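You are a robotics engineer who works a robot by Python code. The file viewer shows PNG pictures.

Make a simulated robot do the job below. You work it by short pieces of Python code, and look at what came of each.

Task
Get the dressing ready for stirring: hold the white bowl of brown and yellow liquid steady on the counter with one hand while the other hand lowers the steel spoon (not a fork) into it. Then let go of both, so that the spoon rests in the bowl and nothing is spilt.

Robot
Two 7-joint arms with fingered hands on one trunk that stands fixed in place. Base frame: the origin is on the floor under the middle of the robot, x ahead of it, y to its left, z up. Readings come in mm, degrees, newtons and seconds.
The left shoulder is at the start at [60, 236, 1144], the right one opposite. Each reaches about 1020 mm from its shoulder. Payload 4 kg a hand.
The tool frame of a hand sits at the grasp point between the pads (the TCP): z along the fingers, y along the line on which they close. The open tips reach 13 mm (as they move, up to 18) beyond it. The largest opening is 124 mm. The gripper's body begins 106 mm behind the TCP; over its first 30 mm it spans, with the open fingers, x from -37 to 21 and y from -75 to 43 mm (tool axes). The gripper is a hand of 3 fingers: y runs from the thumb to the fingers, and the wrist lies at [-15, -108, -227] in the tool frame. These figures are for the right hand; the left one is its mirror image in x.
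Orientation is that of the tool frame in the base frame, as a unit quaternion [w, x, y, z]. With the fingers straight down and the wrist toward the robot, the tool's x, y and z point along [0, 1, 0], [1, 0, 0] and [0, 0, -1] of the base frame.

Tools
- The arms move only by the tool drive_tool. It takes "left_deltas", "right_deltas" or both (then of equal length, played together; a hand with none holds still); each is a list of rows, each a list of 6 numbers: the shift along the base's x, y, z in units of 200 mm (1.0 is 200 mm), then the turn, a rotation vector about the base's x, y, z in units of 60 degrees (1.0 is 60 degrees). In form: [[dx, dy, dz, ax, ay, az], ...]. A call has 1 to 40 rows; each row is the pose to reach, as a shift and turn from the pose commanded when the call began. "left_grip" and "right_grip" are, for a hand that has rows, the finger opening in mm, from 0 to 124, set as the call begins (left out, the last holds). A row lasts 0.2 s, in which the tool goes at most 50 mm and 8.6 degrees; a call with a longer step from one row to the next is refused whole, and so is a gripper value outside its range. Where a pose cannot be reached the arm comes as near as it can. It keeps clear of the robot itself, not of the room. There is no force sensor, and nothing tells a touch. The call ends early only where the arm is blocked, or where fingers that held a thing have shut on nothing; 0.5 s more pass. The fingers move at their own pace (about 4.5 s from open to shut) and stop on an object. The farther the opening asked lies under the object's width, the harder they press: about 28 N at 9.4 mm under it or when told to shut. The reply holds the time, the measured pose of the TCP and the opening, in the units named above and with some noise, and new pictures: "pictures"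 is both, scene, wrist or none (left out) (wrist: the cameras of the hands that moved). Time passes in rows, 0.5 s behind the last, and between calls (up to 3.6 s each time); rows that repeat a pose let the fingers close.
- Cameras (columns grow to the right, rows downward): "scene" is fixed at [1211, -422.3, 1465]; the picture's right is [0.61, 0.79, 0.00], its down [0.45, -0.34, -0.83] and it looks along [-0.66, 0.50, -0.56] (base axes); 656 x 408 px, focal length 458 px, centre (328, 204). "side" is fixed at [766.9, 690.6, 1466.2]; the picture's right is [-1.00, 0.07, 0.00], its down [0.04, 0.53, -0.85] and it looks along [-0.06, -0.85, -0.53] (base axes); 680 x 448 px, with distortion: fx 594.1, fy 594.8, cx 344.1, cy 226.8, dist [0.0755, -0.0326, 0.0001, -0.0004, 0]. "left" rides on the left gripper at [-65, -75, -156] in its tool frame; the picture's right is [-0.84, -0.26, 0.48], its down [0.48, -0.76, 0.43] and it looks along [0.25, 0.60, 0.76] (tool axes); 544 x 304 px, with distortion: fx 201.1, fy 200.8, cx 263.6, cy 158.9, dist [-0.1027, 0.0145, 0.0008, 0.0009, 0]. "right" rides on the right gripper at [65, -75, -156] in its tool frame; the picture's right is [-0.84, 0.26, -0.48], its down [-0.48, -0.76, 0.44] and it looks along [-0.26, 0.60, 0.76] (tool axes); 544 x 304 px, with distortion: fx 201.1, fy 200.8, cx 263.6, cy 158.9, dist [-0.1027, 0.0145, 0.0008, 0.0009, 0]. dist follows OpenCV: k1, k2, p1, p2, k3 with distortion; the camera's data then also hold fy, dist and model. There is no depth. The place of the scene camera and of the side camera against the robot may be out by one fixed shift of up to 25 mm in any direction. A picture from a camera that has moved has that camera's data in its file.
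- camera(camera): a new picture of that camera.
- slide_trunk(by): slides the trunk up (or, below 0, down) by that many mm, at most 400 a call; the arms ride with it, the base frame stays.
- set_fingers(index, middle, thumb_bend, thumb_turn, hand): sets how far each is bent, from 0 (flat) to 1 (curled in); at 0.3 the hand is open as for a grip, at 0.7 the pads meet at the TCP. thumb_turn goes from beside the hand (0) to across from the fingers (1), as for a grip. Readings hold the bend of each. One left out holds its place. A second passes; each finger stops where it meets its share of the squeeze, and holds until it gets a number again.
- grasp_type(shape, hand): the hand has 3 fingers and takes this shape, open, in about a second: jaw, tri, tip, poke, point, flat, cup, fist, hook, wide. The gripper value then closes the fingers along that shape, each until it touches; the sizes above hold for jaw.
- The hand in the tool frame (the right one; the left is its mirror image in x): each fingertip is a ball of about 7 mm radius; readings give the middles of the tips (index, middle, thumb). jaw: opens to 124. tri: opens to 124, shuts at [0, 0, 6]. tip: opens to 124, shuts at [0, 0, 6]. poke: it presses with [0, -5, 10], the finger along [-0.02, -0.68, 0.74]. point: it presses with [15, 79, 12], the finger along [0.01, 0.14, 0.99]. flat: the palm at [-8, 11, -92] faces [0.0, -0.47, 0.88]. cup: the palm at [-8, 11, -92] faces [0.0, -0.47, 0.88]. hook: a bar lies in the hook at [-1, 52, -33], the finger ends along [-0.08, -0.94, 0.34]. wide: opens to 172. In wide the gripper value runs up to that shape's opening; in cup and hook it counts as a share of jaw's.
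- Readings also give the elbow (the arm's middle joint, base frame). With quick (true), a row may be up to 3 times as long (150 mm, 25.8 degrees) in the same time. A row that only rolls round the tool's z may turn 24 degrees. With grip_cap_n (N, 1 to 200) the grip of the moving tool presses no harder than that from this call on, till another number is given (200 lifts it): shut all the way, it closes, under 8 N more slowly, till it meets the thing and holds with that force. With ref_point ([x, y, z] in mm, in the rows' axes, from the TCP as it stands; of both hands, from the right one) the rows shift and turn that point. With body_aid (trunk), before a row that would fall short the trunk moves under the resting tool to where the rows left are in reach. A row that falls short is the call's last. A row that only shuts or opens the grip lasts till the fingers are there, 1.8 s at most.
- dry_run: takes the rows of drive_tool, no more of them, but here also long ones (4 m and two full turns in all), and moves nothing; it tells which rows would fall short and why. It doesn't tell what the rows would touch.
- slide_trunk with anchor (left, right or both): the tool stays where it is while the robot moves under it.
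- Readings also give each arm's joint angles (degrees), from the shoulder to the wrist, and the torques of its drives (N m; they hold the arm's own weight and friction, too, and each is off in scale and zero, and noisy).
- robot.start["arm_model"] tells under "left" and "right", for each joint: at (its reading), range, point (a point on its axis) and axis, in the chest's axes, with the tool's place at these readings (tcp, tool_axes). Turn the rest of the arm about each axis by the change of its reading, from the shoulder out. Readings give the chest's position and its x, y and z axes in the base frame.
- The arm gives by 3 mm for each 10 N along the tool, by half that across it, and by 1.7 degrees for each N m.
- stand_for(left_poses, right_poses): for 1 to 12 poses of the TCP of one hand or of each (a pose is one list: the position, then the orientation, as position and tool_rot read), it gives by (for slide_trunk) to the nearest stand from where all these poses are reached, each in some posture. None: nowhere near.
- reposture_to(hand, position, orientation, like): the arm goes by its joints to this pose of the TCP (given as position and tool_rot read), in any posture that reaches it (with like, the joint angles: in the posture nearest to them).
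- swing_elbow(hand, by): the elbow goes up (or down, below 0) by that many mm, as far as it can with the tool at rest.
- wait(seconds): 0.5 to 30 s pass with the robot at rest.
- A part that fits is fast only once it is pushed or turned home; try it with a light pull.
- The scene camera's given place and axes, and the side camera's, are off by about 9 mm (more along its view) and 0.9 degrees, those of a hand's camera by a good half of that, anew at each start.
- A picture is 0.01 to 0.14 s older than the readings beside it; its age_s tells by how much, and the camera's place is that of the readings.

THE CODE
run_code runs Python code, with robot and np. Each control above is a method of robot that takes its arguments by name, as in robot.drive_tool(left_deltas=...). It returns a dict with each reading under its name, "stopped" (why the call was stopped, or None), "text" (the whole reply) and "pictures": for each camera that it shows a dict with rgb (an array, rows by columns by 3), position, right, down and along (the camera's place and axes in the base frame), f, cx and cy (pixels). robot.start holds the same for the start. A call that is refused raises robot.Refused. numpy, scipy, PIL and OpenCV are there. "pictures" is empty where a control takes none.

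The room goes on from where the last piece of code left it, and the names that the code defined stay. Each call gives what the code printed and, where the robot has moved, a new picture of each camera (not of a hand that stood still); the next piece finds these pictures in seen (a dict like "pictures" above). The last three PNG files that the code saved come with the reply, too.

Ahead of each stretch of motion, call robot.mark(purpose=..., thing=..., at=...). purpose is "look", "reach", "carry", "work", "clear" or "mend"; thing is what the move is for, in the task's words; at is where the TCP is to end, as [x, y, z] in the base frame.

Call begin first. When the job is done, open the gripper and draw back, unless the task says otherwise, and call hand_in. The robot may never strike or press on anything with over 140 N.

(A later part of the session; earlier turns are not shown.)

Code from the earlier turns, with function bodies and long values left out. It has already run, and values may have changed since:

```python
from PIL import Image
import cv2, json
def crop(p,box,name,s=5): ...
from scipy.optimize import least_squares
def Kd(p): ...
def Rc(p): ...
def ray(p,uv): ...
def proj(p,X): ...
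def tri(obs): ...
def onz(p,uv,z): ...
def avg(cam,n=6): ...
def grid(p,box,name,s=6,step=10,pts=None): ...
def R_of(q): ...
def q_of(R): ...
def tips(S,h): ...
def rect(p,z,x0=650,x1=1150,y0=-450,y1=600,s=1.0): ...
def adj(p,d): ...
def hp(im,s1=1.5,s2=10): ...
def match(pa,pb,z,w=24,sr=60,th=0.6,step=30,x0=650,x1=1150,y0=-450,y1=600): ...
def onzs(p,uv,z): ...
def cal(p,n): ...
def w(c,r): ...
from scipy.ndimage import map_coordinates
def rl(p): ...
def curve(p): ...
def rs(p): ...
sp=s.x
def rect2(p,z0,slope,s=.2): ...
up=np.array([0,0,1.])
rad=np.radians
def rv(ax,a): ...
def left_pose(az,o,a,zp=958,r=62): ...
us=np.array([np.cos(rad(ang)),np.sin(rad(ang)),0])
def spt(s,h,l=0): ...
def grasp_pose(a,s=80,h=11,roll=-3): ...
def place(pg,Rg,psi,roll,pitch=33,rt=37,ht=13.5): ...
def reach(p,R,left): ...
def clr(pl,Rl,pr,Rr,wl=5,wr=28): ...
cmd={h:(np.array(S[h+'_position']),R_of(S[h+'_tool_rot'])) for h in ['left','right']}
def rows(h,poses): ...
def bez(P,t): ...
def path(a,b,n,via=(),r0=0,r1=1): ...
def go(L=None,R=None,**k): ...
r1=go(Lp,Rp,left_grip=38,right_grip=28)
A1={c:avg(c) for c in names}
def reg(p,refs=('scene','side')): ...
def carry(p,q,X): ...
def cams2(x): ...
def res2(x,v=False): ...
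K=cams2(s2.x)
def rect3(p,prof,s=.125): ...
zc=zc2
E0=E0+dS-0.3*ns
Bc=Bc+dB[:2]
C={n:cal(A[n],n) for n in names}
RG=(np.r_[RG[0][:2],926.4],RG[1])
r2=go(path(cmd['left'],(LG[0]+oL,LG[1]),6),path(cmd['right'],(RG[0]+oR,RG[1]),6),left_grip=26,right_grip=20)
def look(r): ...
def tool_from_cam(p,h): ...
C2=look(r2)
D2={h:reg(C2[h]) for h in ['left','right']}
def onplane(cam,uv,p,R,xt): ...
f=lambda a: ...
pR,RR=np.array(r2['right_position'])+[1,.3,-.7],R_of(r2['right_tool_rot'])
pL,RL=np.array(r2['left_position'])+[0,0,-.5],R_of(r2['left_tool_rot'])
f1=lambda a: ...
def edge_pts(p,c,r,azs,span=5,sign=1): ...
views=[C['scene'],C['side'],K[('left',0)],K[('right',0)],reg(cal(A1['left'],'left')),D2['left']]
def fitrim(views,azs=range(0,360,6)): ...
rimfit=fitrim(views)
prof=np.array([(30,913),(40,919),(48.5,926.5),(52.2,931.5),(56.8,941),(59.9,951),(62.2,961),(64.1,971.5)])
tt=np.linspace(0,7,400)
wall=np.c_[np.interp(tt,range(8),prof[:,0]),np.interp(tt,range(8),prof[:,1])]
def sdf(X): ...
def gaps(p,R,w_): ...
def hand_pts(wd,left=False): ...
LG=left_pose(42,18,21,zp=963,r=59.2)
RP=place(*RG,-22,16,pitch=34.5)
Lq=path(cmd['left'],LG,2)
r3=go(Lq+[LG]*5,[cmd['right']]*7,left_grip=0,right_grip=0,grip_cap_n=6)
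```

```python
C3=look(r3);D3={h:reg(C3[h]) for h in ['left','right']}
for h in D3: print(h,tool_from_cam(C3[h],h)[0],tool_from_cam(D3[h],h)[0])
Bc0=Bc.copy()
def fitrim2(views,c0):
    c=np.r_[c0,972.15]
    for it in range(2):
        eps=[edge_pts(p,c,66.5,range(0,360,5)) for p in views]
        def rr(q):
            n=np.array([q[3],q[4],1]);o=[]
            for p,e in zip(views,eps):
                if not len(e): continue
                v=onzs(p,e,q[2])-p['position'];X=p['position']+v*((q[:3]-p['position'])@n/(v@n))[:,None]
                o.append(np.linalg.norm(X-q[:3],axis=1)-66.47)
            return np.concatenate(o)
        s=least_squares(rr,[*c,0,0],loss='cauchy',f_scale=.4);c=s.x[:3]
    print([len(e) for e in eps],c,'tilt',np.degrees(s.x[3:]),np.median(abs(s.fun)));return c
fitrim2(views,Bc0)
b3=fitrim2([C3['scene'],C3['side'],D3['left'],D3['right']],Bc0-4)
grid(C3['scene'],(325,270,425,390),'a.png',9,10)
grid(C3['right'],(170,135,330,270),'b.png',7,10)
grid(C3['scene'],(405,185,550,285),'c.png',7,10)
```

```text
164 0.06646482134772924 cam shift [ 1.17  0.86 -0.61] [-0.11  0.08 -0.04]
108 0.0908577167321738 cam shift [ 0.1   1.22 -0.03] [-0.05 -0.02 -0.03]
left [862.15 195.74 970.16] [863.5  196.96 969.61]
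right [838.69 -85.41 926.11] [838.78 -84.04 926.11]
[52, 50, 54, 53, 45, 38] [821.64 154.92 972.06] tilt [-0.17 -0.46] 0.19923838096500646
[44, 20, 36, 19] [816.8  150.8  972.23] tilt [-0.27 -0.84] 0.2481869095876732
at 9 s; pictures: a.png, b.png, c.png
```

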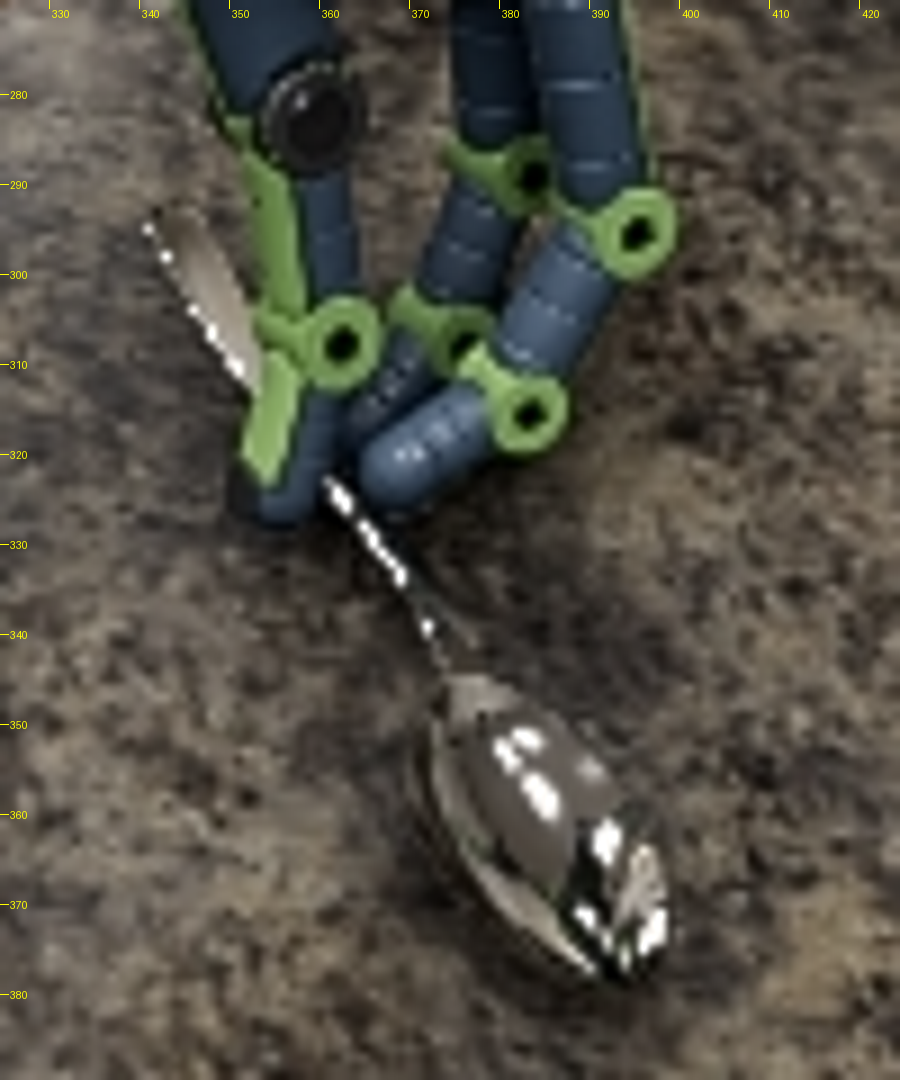

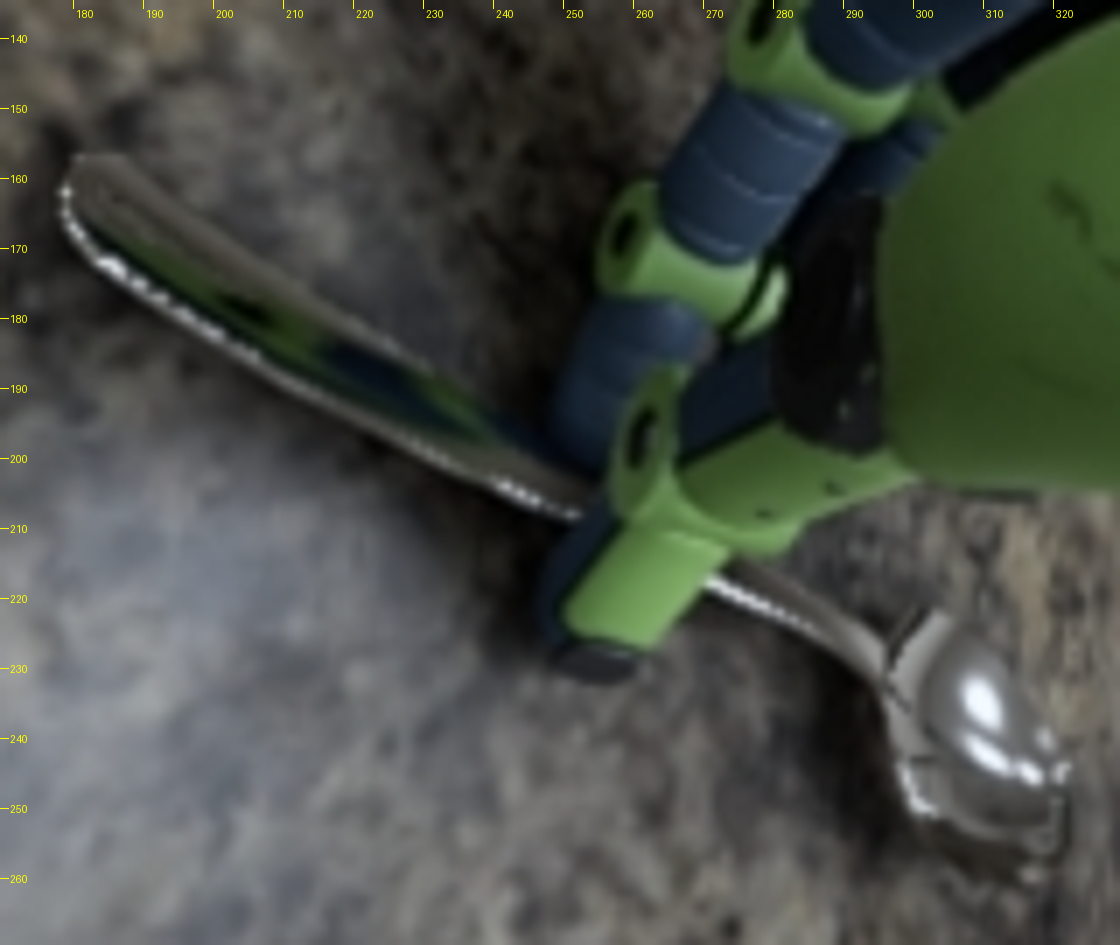

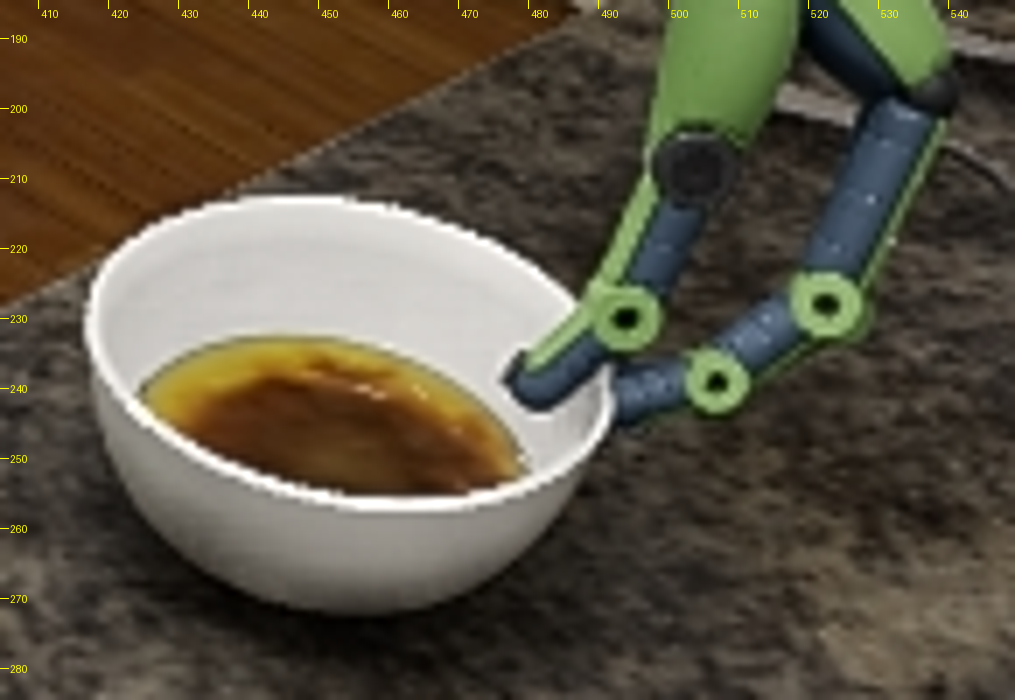

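```python
Bc=b3[:2].copy()
RP=place(*RG,-22,16,pitch=34.5)
robot.mark(purpose='carry',thing='the steel spoon',at=RP[0].tolist())
c=cmd['right']
r4=go(None,path(c,(c[0]+[-3,4,35],c[1]),4))
C4=look(r4)
grid(C4['scene'],(325,260,425,380),'a.png',9,10)
grid(C4['right'],(170,135,330,270),'b.png',7,10)
grid(C4['side'],(170,210,320,300),'c.png',7,10)
```

```text
stopped in row 4 (right hand): the held thing left the tool; the commanded pose is now the measured one
t: 9.9
left_position: [864.4, 196.0, 969.7]
left_tool_rot: [0.101, 0.372, 0.898, -0.212]
left_width: 6.0
left_shape: jaw
left_bend: [0.71, 0.71, 0.64, 1.0]
left_fingertips: [[-7.7, 3.3, 4.2], [7.5, 4.2, 5.2], [0.1, -16.3, 8.1]]
left_joint angles: [-6.4, 57.9, -11.1, 58.1, -17.4, 38.8, 60.7]
left_joint torques: [-9.91, -28.45, 2.03, -8.01, 0.07, -0.73, 0.0]
left_elbow: [416.6, 268.7, 1325.1]
right_position: [834.8, -79.8, 961.8]
right_tool_rot: [0.166, 0.162, 0.971, -0.066]
right_width: 0.2
right_shape: jaw
right_bend: [0.7, 0.7, 0.71, 1.0]
right_fingertips: [[7.9, 4.8, 4.9], [-8.6, 4.9, 4.4], [0.1, -5.0, 7.1]]
right_joint angles: [8.3, 61.5, 33.1, 66.2, -42.3, 34.8, -49.9]
right_joint torques: [-14.29, -25.99, 8.85, -8.14, 0.07, -0.54, 0.1]
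right_elbow: [424.4, -319.5, 1284.9]
right joints allow a turn about the tool's z of: [170.0, -40.0]
trunk travel left (down, up): [-507.0, 83.0]
chest position: [3.7, 0.5, 1143.1]
chest axes: [[1.0, 0.0, -0.0034], [0.0, 1.0, -0.0001], [0.0034, 0.0001, 1.0]]
stopped in row 4 (right hand): the held thing left the tool; the commanded pose is now the measured one
left err [-1.27 -1.41  1.53] [ 0.23 -0.07 -0.35] 
 [[872.26 191.36 967.57]
 [862.24 200.98 961.25]
 [852.93 182.05 967.44]]
right err [-1.28  0.06  1.4 ] [ 0.39 -0.21 -0.12] 
 [[830.84 -73.87 954.14]
 [845.45 -78.51 960.27]
 [835.16 -85.76 955.49]]
at 10 s; pictures: scene, right, side, a.png, b.png, c.png
```

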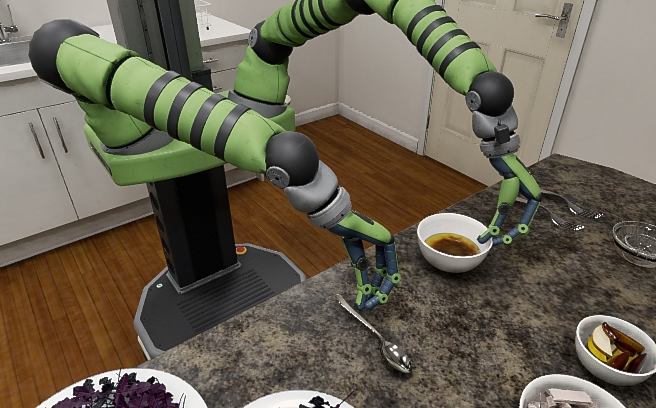

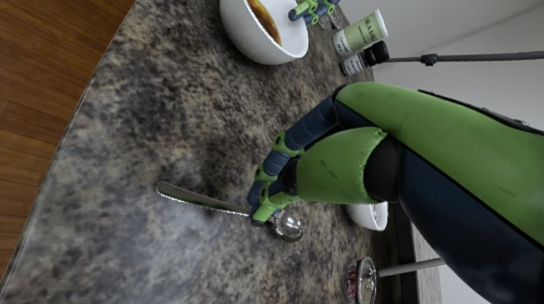

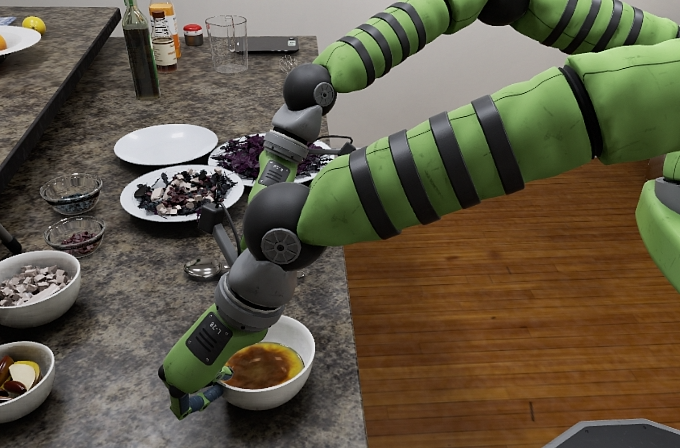

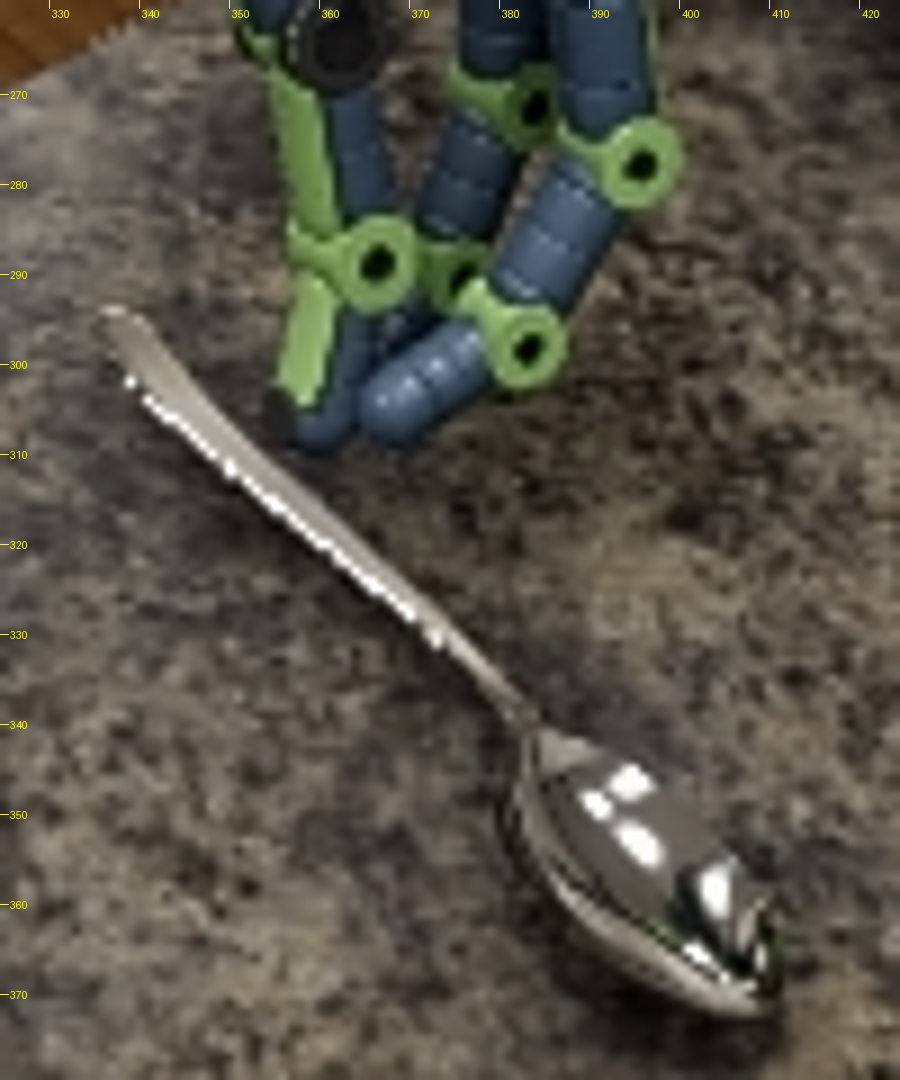

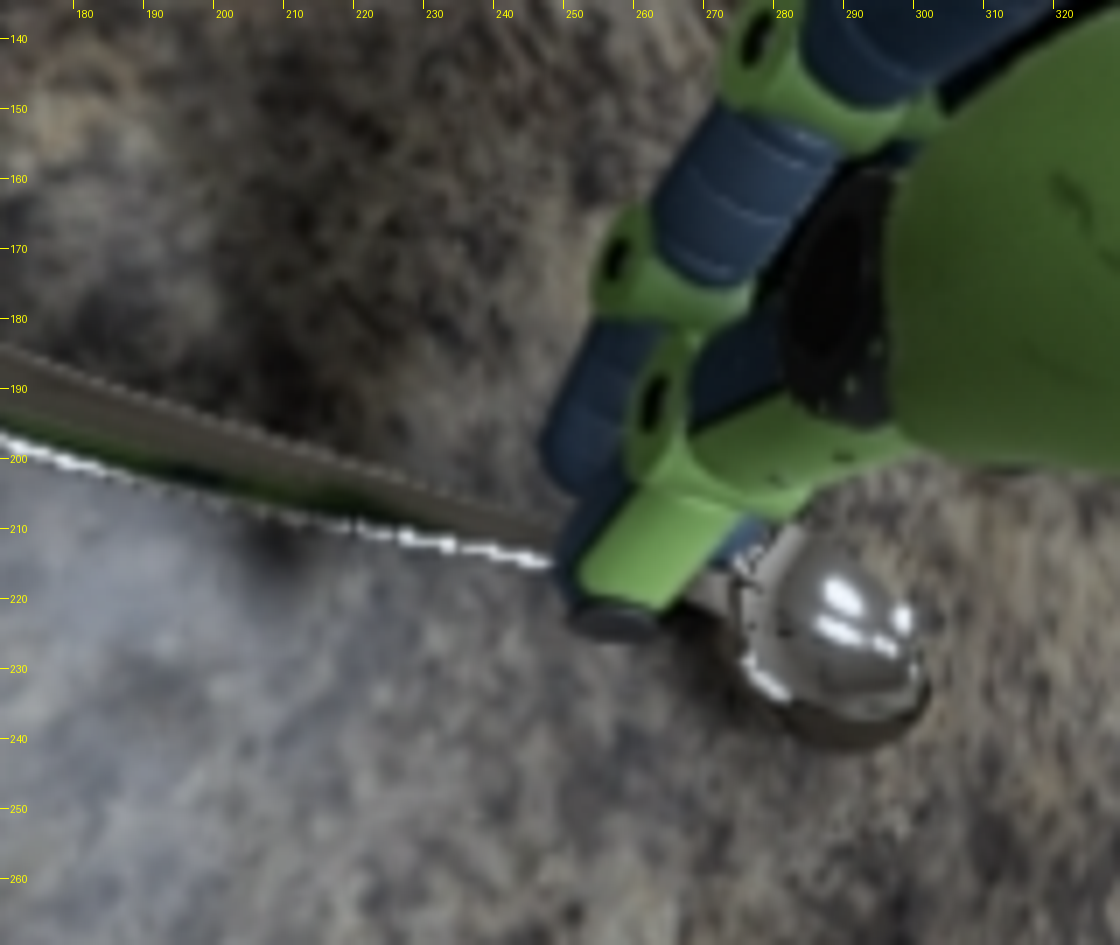

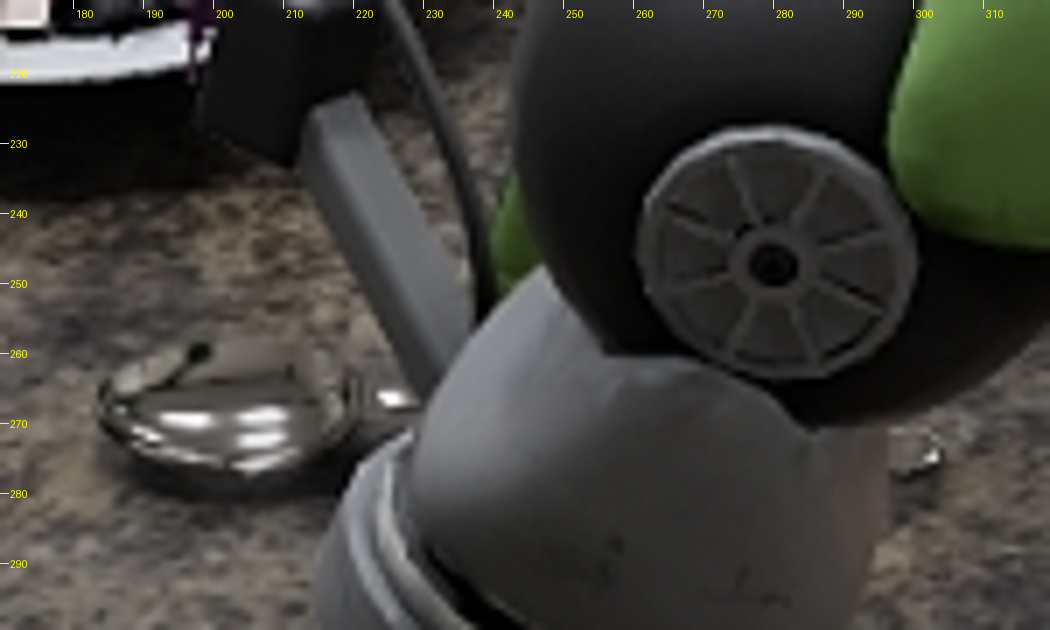

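```python
C5=look(r4);D5={h:reg(C5[h]) for h in ['left','right']}
for h in D5: print(h,tool_from_cam(C5[h],h)[0],tool_from_cam(D5[h],h)[0])
grid(C5['scene'],(325,260,425,380),'a.png',9,10)
grid(C5['right'],(145,135,315,260),'b.png',7,10)
grid(C5['side'],(170,230,320,300),'c.png',8,10)
```

```text
160 0.06876233847478375 cam shift [ 1.27  0.76 -0.66] [-0.1   0.09 -0.04]
139 0.08769573411252907 cam shift [ 0.25 -0.5   0.08] [ 0.04 -0.07 -0.06]
left [862.16 195.89 970.17] [863.58 197.02 969.57]
right [835.44 -79.75 959.91] [835.83 -80.34 960.11]
at 10 s; pictures: a.png, b.png, c.png
```

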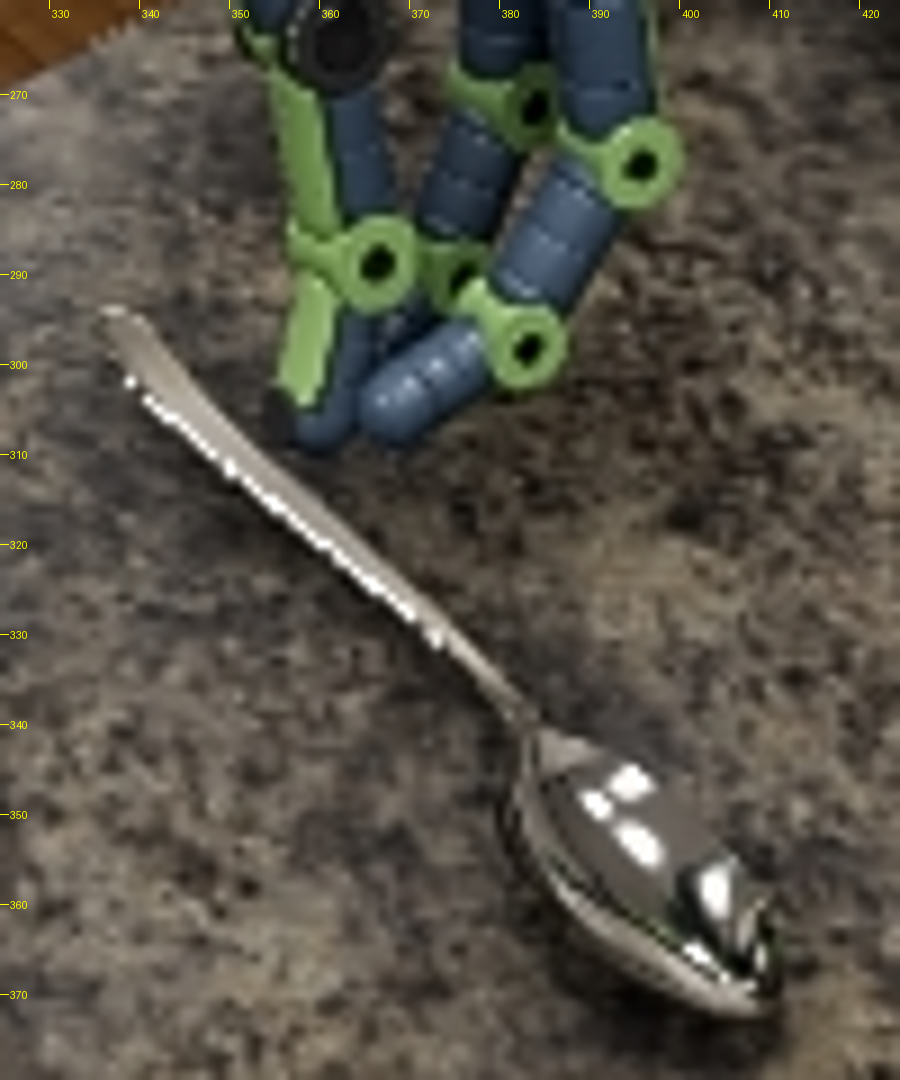

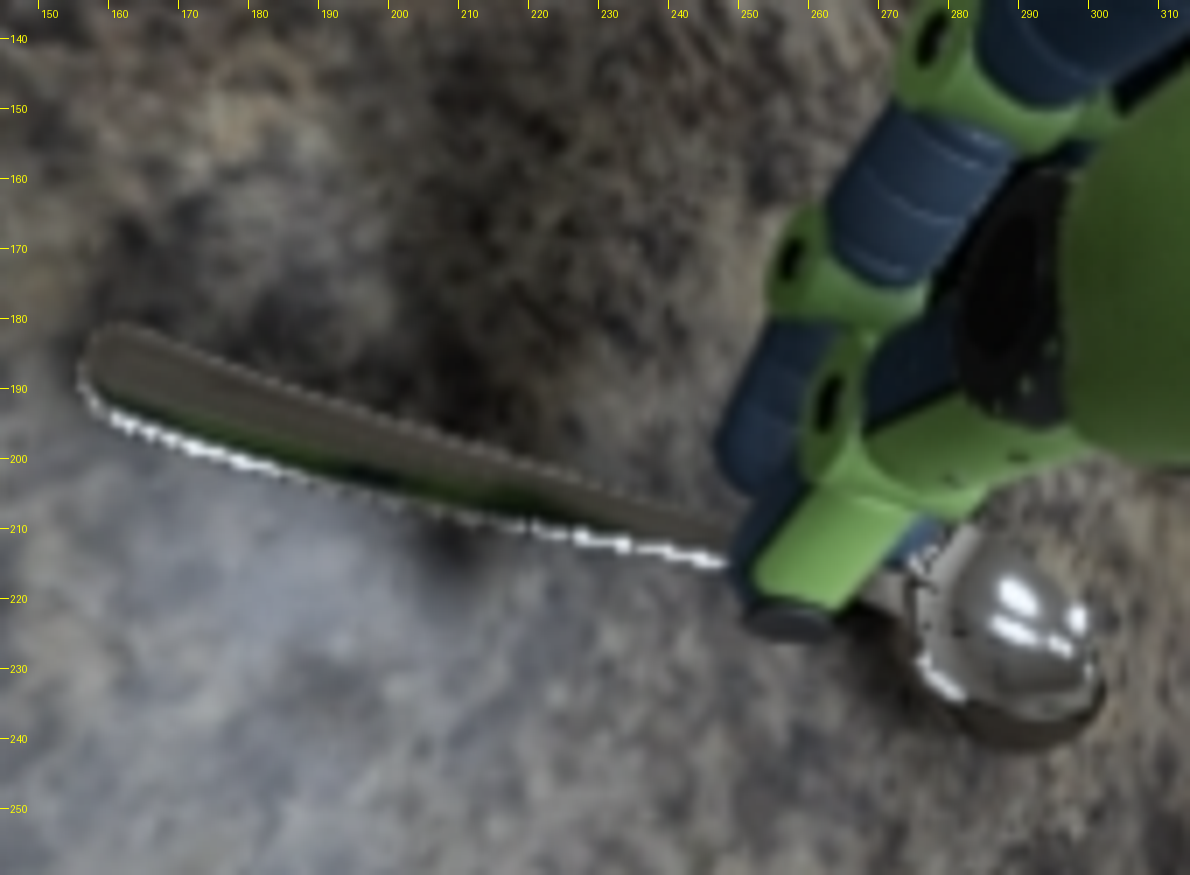

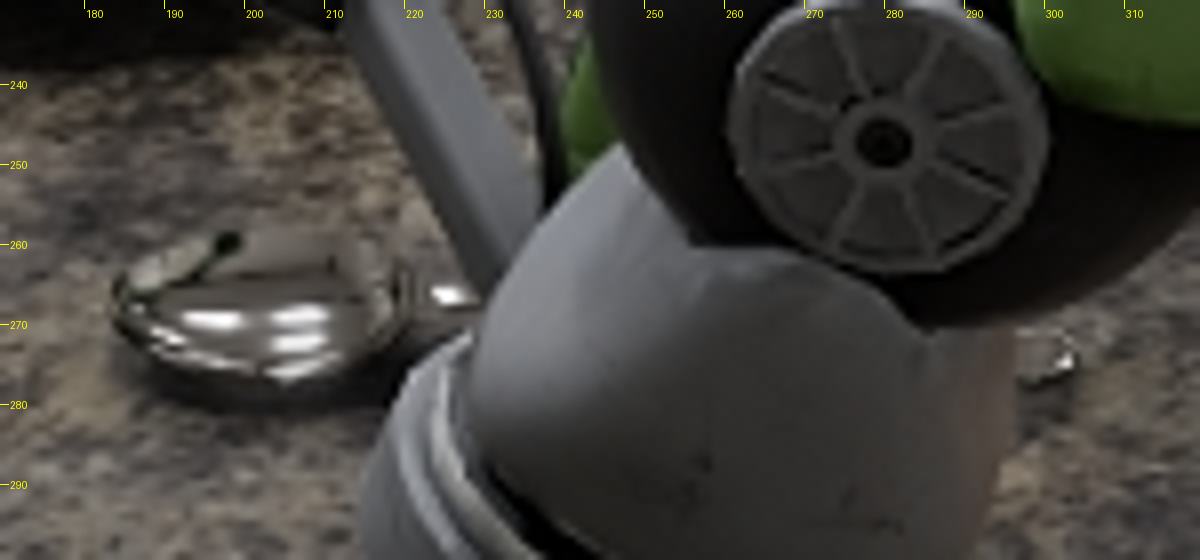

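```python
fs=lambda a:np.array(a)/9+[324.5,259.5]; fr=lambda a:np.array(a)/7+[144.5,134.5]; fd=lambda a:np.array(a)/8+[169.5,229.5]
En,e=tri([(C5['scene'],fs((105,314))),(D5['right'],fr((80,362))),(C5['side'],fd((1079,352)))]);print(En,e)
Nk,e=tri([(C5['scene'],fs((533,732))),(D5['right'],fr((908,592))),(C5['side'],fd((405,298)))]);print(Nk,e)
Tn,e=tri([(C5['scene'],fs((768,1003))),(D5['right'],fr((1098,655))),(C5['side'],fd((112,297)))]);print(Tn,e)
u2=Nk-En;u2[2]=0;u2/=np.linalg.norm(u2);n2=np.cross(up,u2);print(np.degrees(np.arctan2(u2[1],u2[0])),(Tn-En)@u2,(Tn-En)@n2,(Nk-En)@u2)
def rect4(p,O,u_,prof,s=.125):
    n_=np.cross(up,u_)
    a=np.arange(135,-5,-s);b=np.arange(15,-15,-s);Bq,Aq=np.meshgrid(b,a)
    zz=np.interp(Aq.ravel(),[0,20,40,60,80,100,120,130],prof)
    W=np.r_[O[:2],zc]+np.outer(Aq.ravel(),u_)+np.outer(Bq.ravel(),n_)+np.outer(zz,up)
    uv=proj(p,W).reshape(Aq.shape+(2,)).astype(np.float32)
    im=cv2.remap(p['rgb'],uv[...,0],uv[...,1],cv2.INTER_CUBIC); im=np.clip(im*1.3,0,255).astype(np.uint8); im[::8,120]=[255,0,0]; im[40::80,::8]=[255,255,0]
    return im
pf=sp[2:]+1
Image.fromarray(np.hstack([rect4(p,En,u2,pf) for p in [C5['scene'],D5['right'],C5['side']]]+[rect4(p,E0,us,pf) for p in [C['scene'],D2['right'],C['side']]])).save('a.png')
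```

```text
[761.9  -75.63 913.53] [0.2, 0.3, 0.4]
[891.32 -85.81 925.38] [0.7, 0.9, 1.2]
[949.74 -91.74 923.34] [0.6, 1.0, 1.1]
-4.498155928398618 188.5247461570833 -1.3290654813678968 129.82030525574456
at 10 s; pictures: a.png
```

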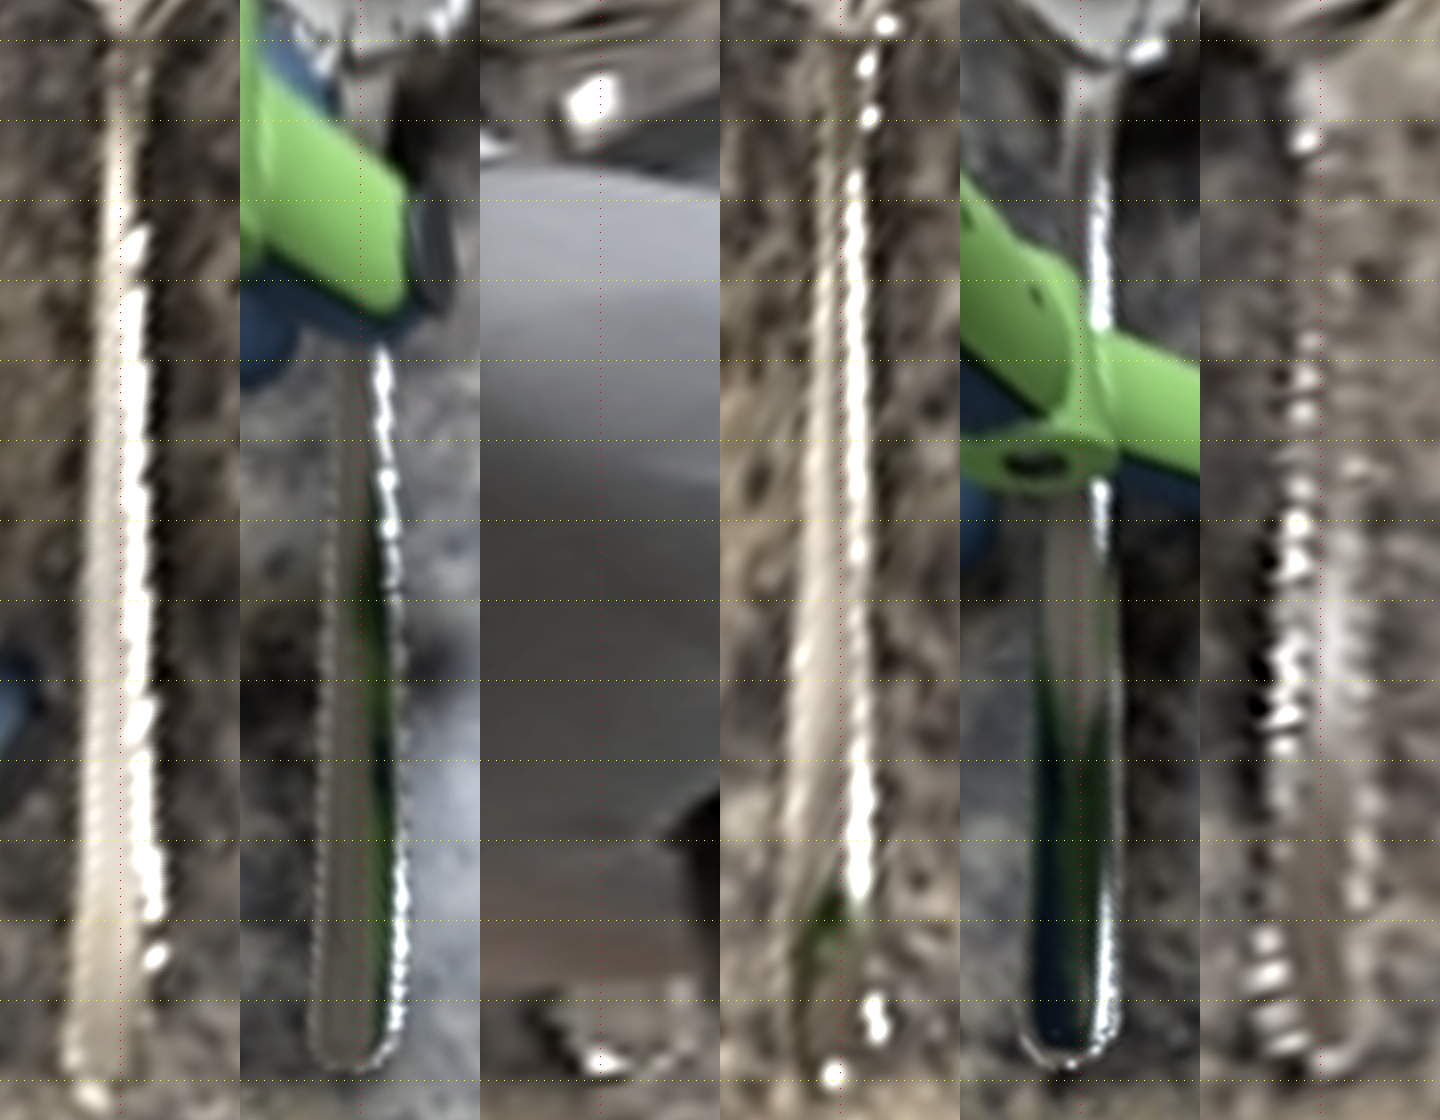

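```python
us=u2.copy();ns=n2.copy();ang=np.degrees(np.arctan2(us[1],us[0]));E0=np.r_[En[:2],zc]
rimfit=np.r_[Bc,972.2,66.5]
prof=np.array([(0,913.5),(27,913.5),(40,919),(48.5,926.5),(52.2,931.5),(56.8,941),(59.9,951),(62.2,961),(64.1,971.5)])
tt=np.linspace(0,8,300);wall=np.c_[np.interp(tt,range(9),prof[:,0]),np.interp(tt,range(9),prof[:,1])]
hs=np.arange(0,131,4.);hh=np.interp(hs,[0,20,40,60,80,100,120,130],[3,2,3,6.3,10.3,14.3,16.3,15.5]);hw=np.interp(hs,[0,40,80,110,130],[6.2,5.7,4.2,3.2,3.2])
SH=np.array([spt(s_,h_-1.2-k*w_*.2,k*w_) for s_,h_,w_ in zip(hs,hh,hw) for k in(-1,0,1)])
SHd=np.array([spt(159+30*q*np.cos(t),1+13*q*q-.2*18*q*np.sin(t),18*q*np.sin(t)-1) for q in(0,.4,.7,1) for t in np.linspace(0,2*np.pi,16,endpoint=False)])
R_=grasp_pose(10,s=97,roll=0)[1]
cl_t=np.array([(8,10,5),(-8.7,10,4.3),(0,-11,6.9)])
RG=(spt(97,10.7)-R_@[-.3,-.5,4.65],R_)
for t in cl_t:
    X=RG[0]+RG[1]@t-E0;print(np.array([X@us,X@ns,X[2]]),np.interp(X@us,hs,hh))
LH=(np.array(r4['left_position']),R_of(r4['left_tool_rot']))
lp,lr=hand_pts(17,True);lp=lp@LH[1].T+LH[0]
def moved(X,pose): return (X-RG[0])@RG[1]@pose[1].T+pose[0]
def evalp(pose,wo=18):
    a,ra=hand_pts(wo);a=a@pose[1].T+pose[0]
    hd=moved(SHd,pose)
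    return dict(reach=reach(*pose,False),fw=(sdf(a[:54])-ra[:54]).min(),fl=(a[:,2]-ra).min()-934.5,
      hands=(np.linalg.norm(a[:,None]-lp[None],axis=2)-ra[:,None]-lr[None]).min(),head=sdf(hd).min(),rim=sdf(moved(SH,pose)).min())
for psi in [-10,-18,-25,-32]:
    for roll in [18,25,32]:
        for pitch in [32,35]:
            po=place(*RG,psi,roll,pitch=pitch,rt=36,ht=14)
            print(psi,roll,pitch,po[0].round(),{k:round(float(v),1) for k,v in evalp(po).items()})
```

```text
[88.89 10.5   8.91] 12.077374502436427
[105.21  10.5   12.5 ] 14.821160826311923
[ 97.1  -10.5    8.43] 13.719053214769406
-10 18 32 [773. 158. 973.] {'reach': 787.9, 'fw': 1.3, 'fl': 20.1, 'hands': 27.4, 'head': 3.6, 'rim': 3.5}
-10 18 35 [776. 157. 978.] {'reach': 798.1, 'fw': 4.2, 'fl': 24.5, 'hands': 23.5, 'head': 3.7, 'rim': 9.3}
-10 25 32 [773. 157. 973.] {'reach': 769.2, 'fw': 0.5, 'fl': 18.6, 'hands': 30.7, 'head': 3.6, 'rim': 3.1}
-10 25 35 [776. 157. 977.] {'reach': 778.6, 'fw': 3.4, 'fl': 23.1, 'hands': 27.2, 'head': 3.7, 'rim': 8.8}
-10 32 32 [773. 157. 973.] {'reach': 751.6, 'fw': -0.1, 'fl': 17.3, 'hands': 35.7, 'head': 3.6, 'rim': 2.6}
-10 32 35 [776. 156. 977.] {'reach': 759.9, 'fw': 2.7, 'fl': 21.8, 'hands': 32.7, 'head': 3.7, 'rim': 8.4}
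-18 18 32 [775. 164. 973.] {'reach': 764.5, 'fw': 1.3, 'fl': 20.1, 'hands': 22.0, 'head': 3.6, 'rim': 3.5}
-18 18 35 [777. 163. 978.] {'reach': 773.9, 'fw': 4.2, 'fl': 24.5, 'hands': 18.7, 'head': 3.7, 'rim': 9.3}
-18 25 32 [774. 163. 973.] {'reach': 743.9, 'fw': 0.5, 'fl': 18.6, 'hands': 26.6, 'head': 3.6, 'rim': 3.1}
-18 25 35 [777. 162. 977.] {'reach': 752.5, 'fw': 3.4, 'fl': 23.1, 'hands': 23.9, 'head': 3.7, 'rim': 8.8}
-18 32 32 [774. 163. 973.] {'reach': 724.6, 'fw': -0.1, 'fl': 17.3, 'hands': 32.7, 'head': 3.6, 'rim': 2.6}
-18 32 35 [777. 162. 977.] {'reach': 732.3, 'fw': 2.7, 'fl': 21.8, 'hands': 30.6, 'head': 3.7, 'rim': 8.4}
-25 18 32 [777. 169. 973.] {'reach': 745.3, 'fw': 1.3, 'fl': 20.1, 'hands': 17.7, 'head': 3.6, 'rim': 3.5}
-25 18 35 [779. 167. 978.] {'reach': 753.8, 'fw': 4.2, 'fl': 24.5, 'hands': 15.3, 'head': 3.7, 'rim': 9.3}
-25 25 32 [776. 168. 973.] {'reach': 723.2, 'fw': 0.5, 'fl': 18.6, 'hands': 23.4, 'head': 3.6, 'rim': 3.1}
-25 25 35 [779. 167. 977.] {'reach': 731.0, 'fw': 3.4, 'fl': 23.1, 'hands': 21.7, 'head': 3.7, 'rim': 8.8}
-25 32 32 [776. 168. 973.] {'reach': 703.0, 'fw': -0.1, 'fl': 17.3, 'hands': 30.5, 'head': 3.6, 'rim': 2.6}
-25 32 35 [778. 167. 977.] {'reach': 709.8, 'fw': 2.7, 'fl': 21.8, 'hands': 29.3, 'head': 3.7, 'rim': 8.4}
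-32 18 32 [779. 173. 973.] {'reach': 727.6, 'fw': 1.3, 'fl': 20.1, 'hands': 14.1, 'head': 3.6, 'rim': 3.5}
-32 18 35 [781. 172. 978.] {'reach': 734.9, 'fw': 4.2, 'fl': 24.5, 'hands': 12.8, 'head': 3.7, 'rim': 9.3}
-32 25 32 [779. 173. 973.] {'reach': 704.5, 'fw': 0.5, 'fl': 18.6, 'hands': 20.9, 'head': 3.6, 'rim': 3.1}
-32 25 35 [781. 172. 977.] {'reach': 711.2, 'fw': 3.4, 'fl': 23.1, 'hands': 20.2, 'head': 3.7, 'rim': 8.8}
-32 32 32 [778. 173. 973.] {'reach': 683.6, 'fw': -0.1, 'fl': 17.3, 'hands': 28.7, 'head': 3.6, 'rim': 2.6}
-32 32 35 [781. 171. 977.] {'reach': 689.6, 'fw': 2.7, 'fl': 21.8, 'hands': 27.6, 'head': 3.7, 'rim': 8.4}
at 10 s; pictures: none, as the robot has not moved
```

```python
cmd['right']=(np.array(r4['right_position']),R_of(r4['right_tool_rot']))
print(RG[0])
robot.mark(purpose='mend',thing='the steel spoon',at=RG[0].tolist())
r5=go(None,path(cmd['right'],(RG[0]+[1,.4,-.8],RG[1]),7,[RG[0]+[0,0,30]],0,.8),right_grip=20,grip_cap_n=10)
for X in tips(r5,'right')-E0: print(np.array([X@us,X@ns,X[2]]),np.interp(X@us,hs,hh))
C6=look(r5);D6=reg(C6['right'])
print(tool_from_cam(C6['right'],'right')[0],tool_from_cam(D6,'right')[0])
grid(C6['scene'],(325,270,425,380),'a.png',9,10,proj(C6['scene'],tips(r5,'right')))
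grid(C6['right'],(145,135,315,260),'b.png',7,10)
```

```text
[857.54 -82.65 925.08]
None
t: 11.8
left_position: [864.2, 196.0, 969.8]
left_tool_rot: [0.101, 0.371, 0.898, -0.212]
left_width: 6.1
left_shape: jaw
left_bend: [0.71, 0.71, 0.64, 1.0]
left_fingertips: [[-7.7, 3.3, 4.2], [9.0, 3.0, 5.5], [-1.1, -15.5, 7.9]]
left_joint angles: [-6.4, 57.8, -11.1, 58.2, -17.4, 38.7, 60.7]
left_joint torques: [-9.59, -28.3, 2.21, -8.4, 0.12, -0.77, -0.01]
left_elbow: [418.0, 266.8, 1324.2]
right_position: [859.6, -82.3, 924.5]
right_tool_rot: [0.086, 0.038, 0.996, -0.004]
right_width: 20.7
right_shape: jaw
right_bend: [0.64, 0.63, 0.64, 1.0]
right_fingertips: [[8.1, 17.0, 5.1], [-9.4, 17.1, 4.4], [0.4, -17.9, 7.6]]
right_joint angles: [6.3, 81.0, 46.6, 28.4, -32.3, 65.1, -81.2]
right_joint torques: [-16.53, -26.55, 5.12, -5.88, 0.17, -0.16, 0.04]
right_elbow: [457.6, -259.0, 1171.4]
right joints allow a turn about the tool's z of: [160.0, 0.0]
trunk travel left (down, up): [-507.0, 83.0]
chest position: [3.8, 0.6, 1143.2]
chest axes: [[1.0, -0.0001, -0.0035], [0.0001, 1.0, -0.0002], [0.0035, 0.0002, 1.0]]
left err [-1.47 -1.41  1.63] [ 0.22 -0.04 -0.24] 
 [[872.06 191.37 967.66]
 [860.13 201.01 960.94]
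 [854.16 181.88 967.89]]
right err [ 1.06 -0.05  0.22] [-0.07  0.13  0.12] 
 [[ 853.81  -64.82  918.06]
 [ 870.89  -66.02  921.75]
 [ 859.14 -100.23  916.97]]
[90.78 17.98  8.21] 12.456764060016472
[107.9   18.13  11.9 ] 15.090435622824854
[ 98.87 -16.9    7.11] 14.074455396928414
105 0.10622352804242041 cam shift [0.7  0.27 0.79] [-0.04 -0.06 -0.02]
[860.38 -81.79 922.35] [861.15 -81.38 923.25]
at 12 s; pictures: scene, right, side, a.png, b.png
```

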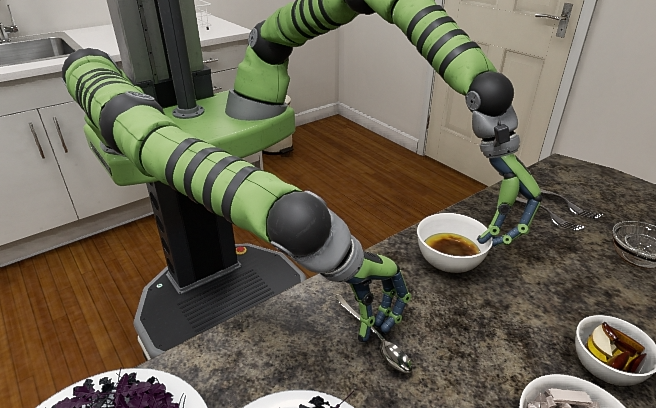

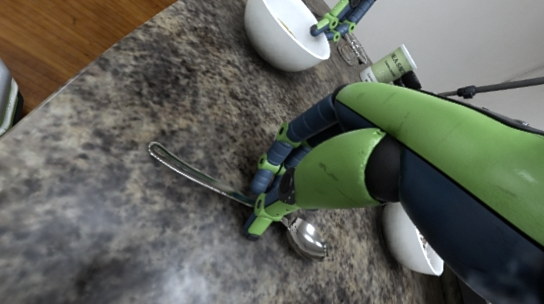

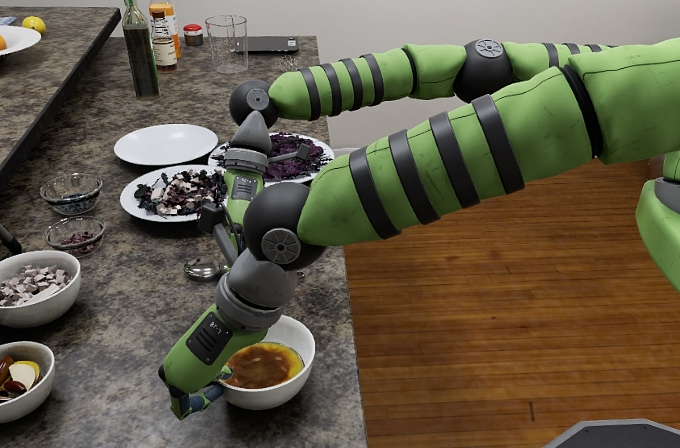

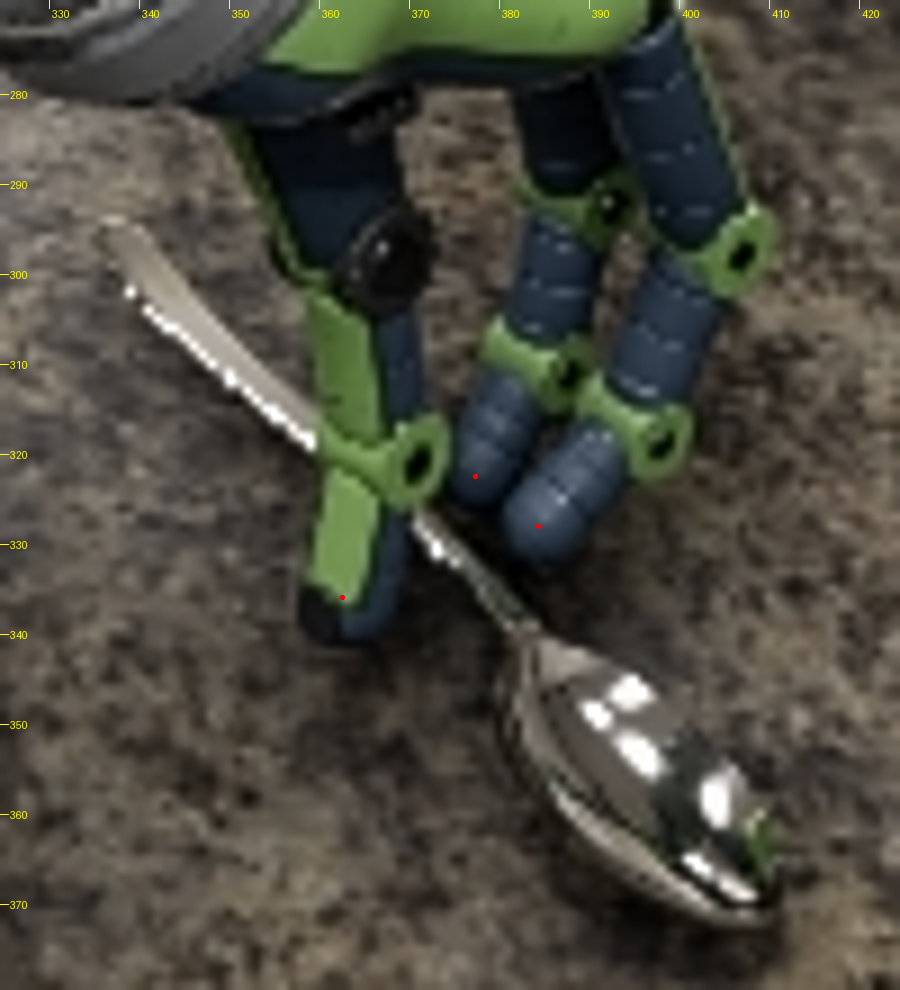

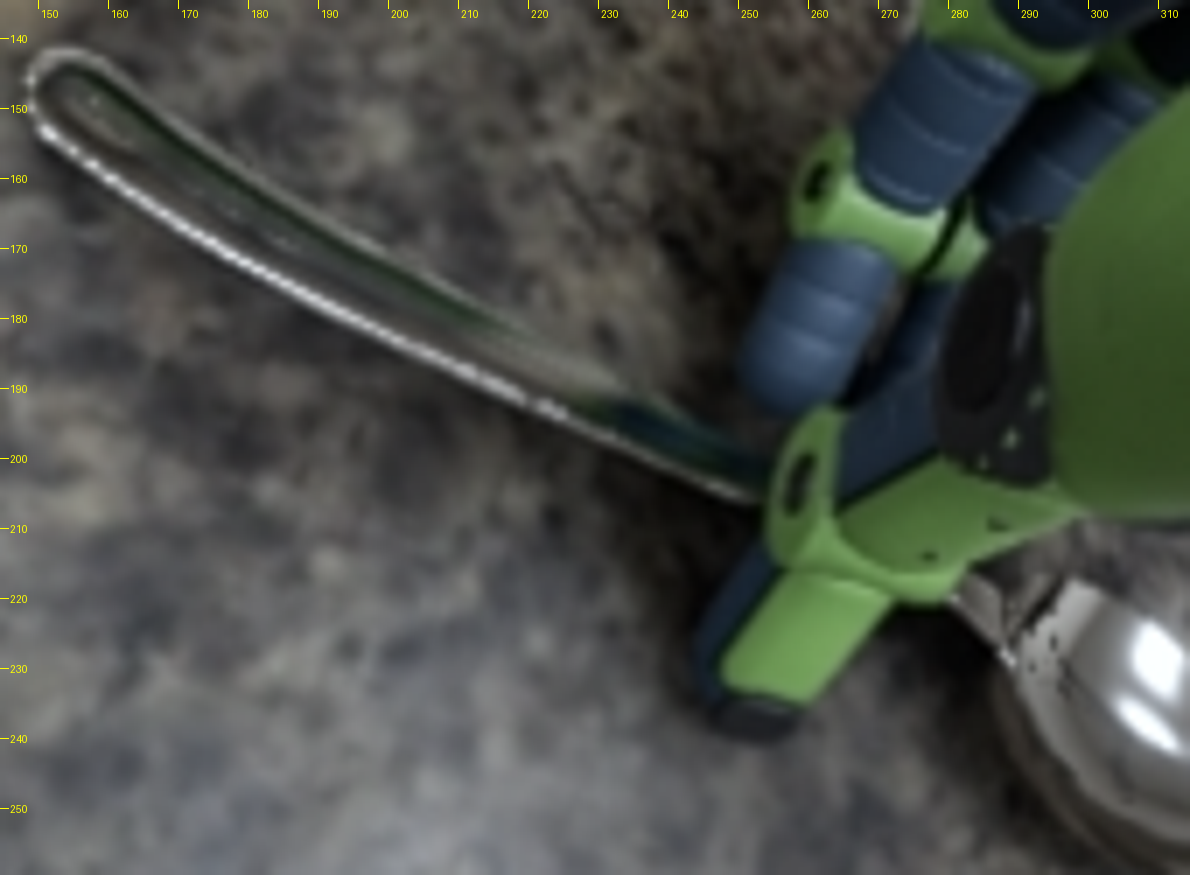

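```python
robot.mark(purpose='reach',thing='the steel spoon',at=RG[0].tolist())
r6=go(None,[cmd['right']],right_grip=0,grip_cap_n=10)
for X in tips(r6,'right')-E0: print(np.array([X@us,X@ns,X[2]]),np.interp(X@us,hs,hh))
C7=look(r6)
grid(C7['scene'],(325,270,425,380),'a.png',9,10)
grid(C7['right'],(140,125,340,275),'b.png',6,10)
grid(C7['side'],(170,230,320,300),'c.png',8,10)
```

```text
None
t: 14.2
left_position: [864.4, 196.0, 969.7]
left_tool_rot: [0.101, 0.371, 0.898, -0.212]
left_width: 5.9
left_shape: jaw
left_bend: [0.71, 0.71, 0.64, 1.0]
left_fingertips: [[-8.5, 1.8, 3.9], [9.0, 3.0, 5.5], [-1.1, -15.5, 7.9]]
left_joint angles: [-6.4, 57.8, -11.1, 58.2, -17.4, 38.7, 60.6]
left_joint torques: [-10.09, -28.27, 2.11, -8.49, 0.06, -0.58, 0.02]
left_elbow: [418.0, 266.8, 1324.2]
right_position: [858.8, -84.5, 924.0]
right_tool_rot: [0.087, 0.039, 0.995, -0.004]
right_width: 0.3
right_shape: jaw
right_bend: [0.7, 0.7, 0.72, 1.0]
right_fingertips: [[7.7, 5.5, 5.1], [-9.6, 5.1, 5.1], [-1.1, -2.8, 7.1]]
right_joint angles: [6.7, 80.6, 46.4, 29.7, -32.4, 64.4, -80.8]
right_joint torques: [-15.69, -27.05, 5.24, -5.43, 0.28, -0.17, 0.11]
right_elbow: [459.1, -268.6, 1176.7]
right joints allow a turn about the tool's z of: [160.0, 0.0]
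trunk travel left (down, up): [-507.0, 83.0]
chest position: [3.8, 0.6, 1143.2]
chest axes: [[1.0, 0.0, -0.0035], [0.0, 1.0, -0.0001], [0.0035, 0.0001, 1.0]]
left err [-1.27 -1.41  1.53] [ 0.22 -0.04 -0.24] 
 [[871.76 190.06 968.56]
 [860.33 201.01 960.84]
 [854.36 181.88 967.79]]
right err [ 0.26 -2.25 -0.28] [-0.07  0.01  0.  ] 
 [[852.55 -78.5  917.63]
 [869.51 -80.23 920.64]
 [860.89 -87.48 917.2 ]]
[90.6   4.25  7.78] 12.420450848628278
[107.64   3.85  10.78] 15.063961773875176
[99.62 -4.05  7.34] 14.223254814622692
at 14 s; pictures: scene, right, side, a.png, b.png, c.png
```

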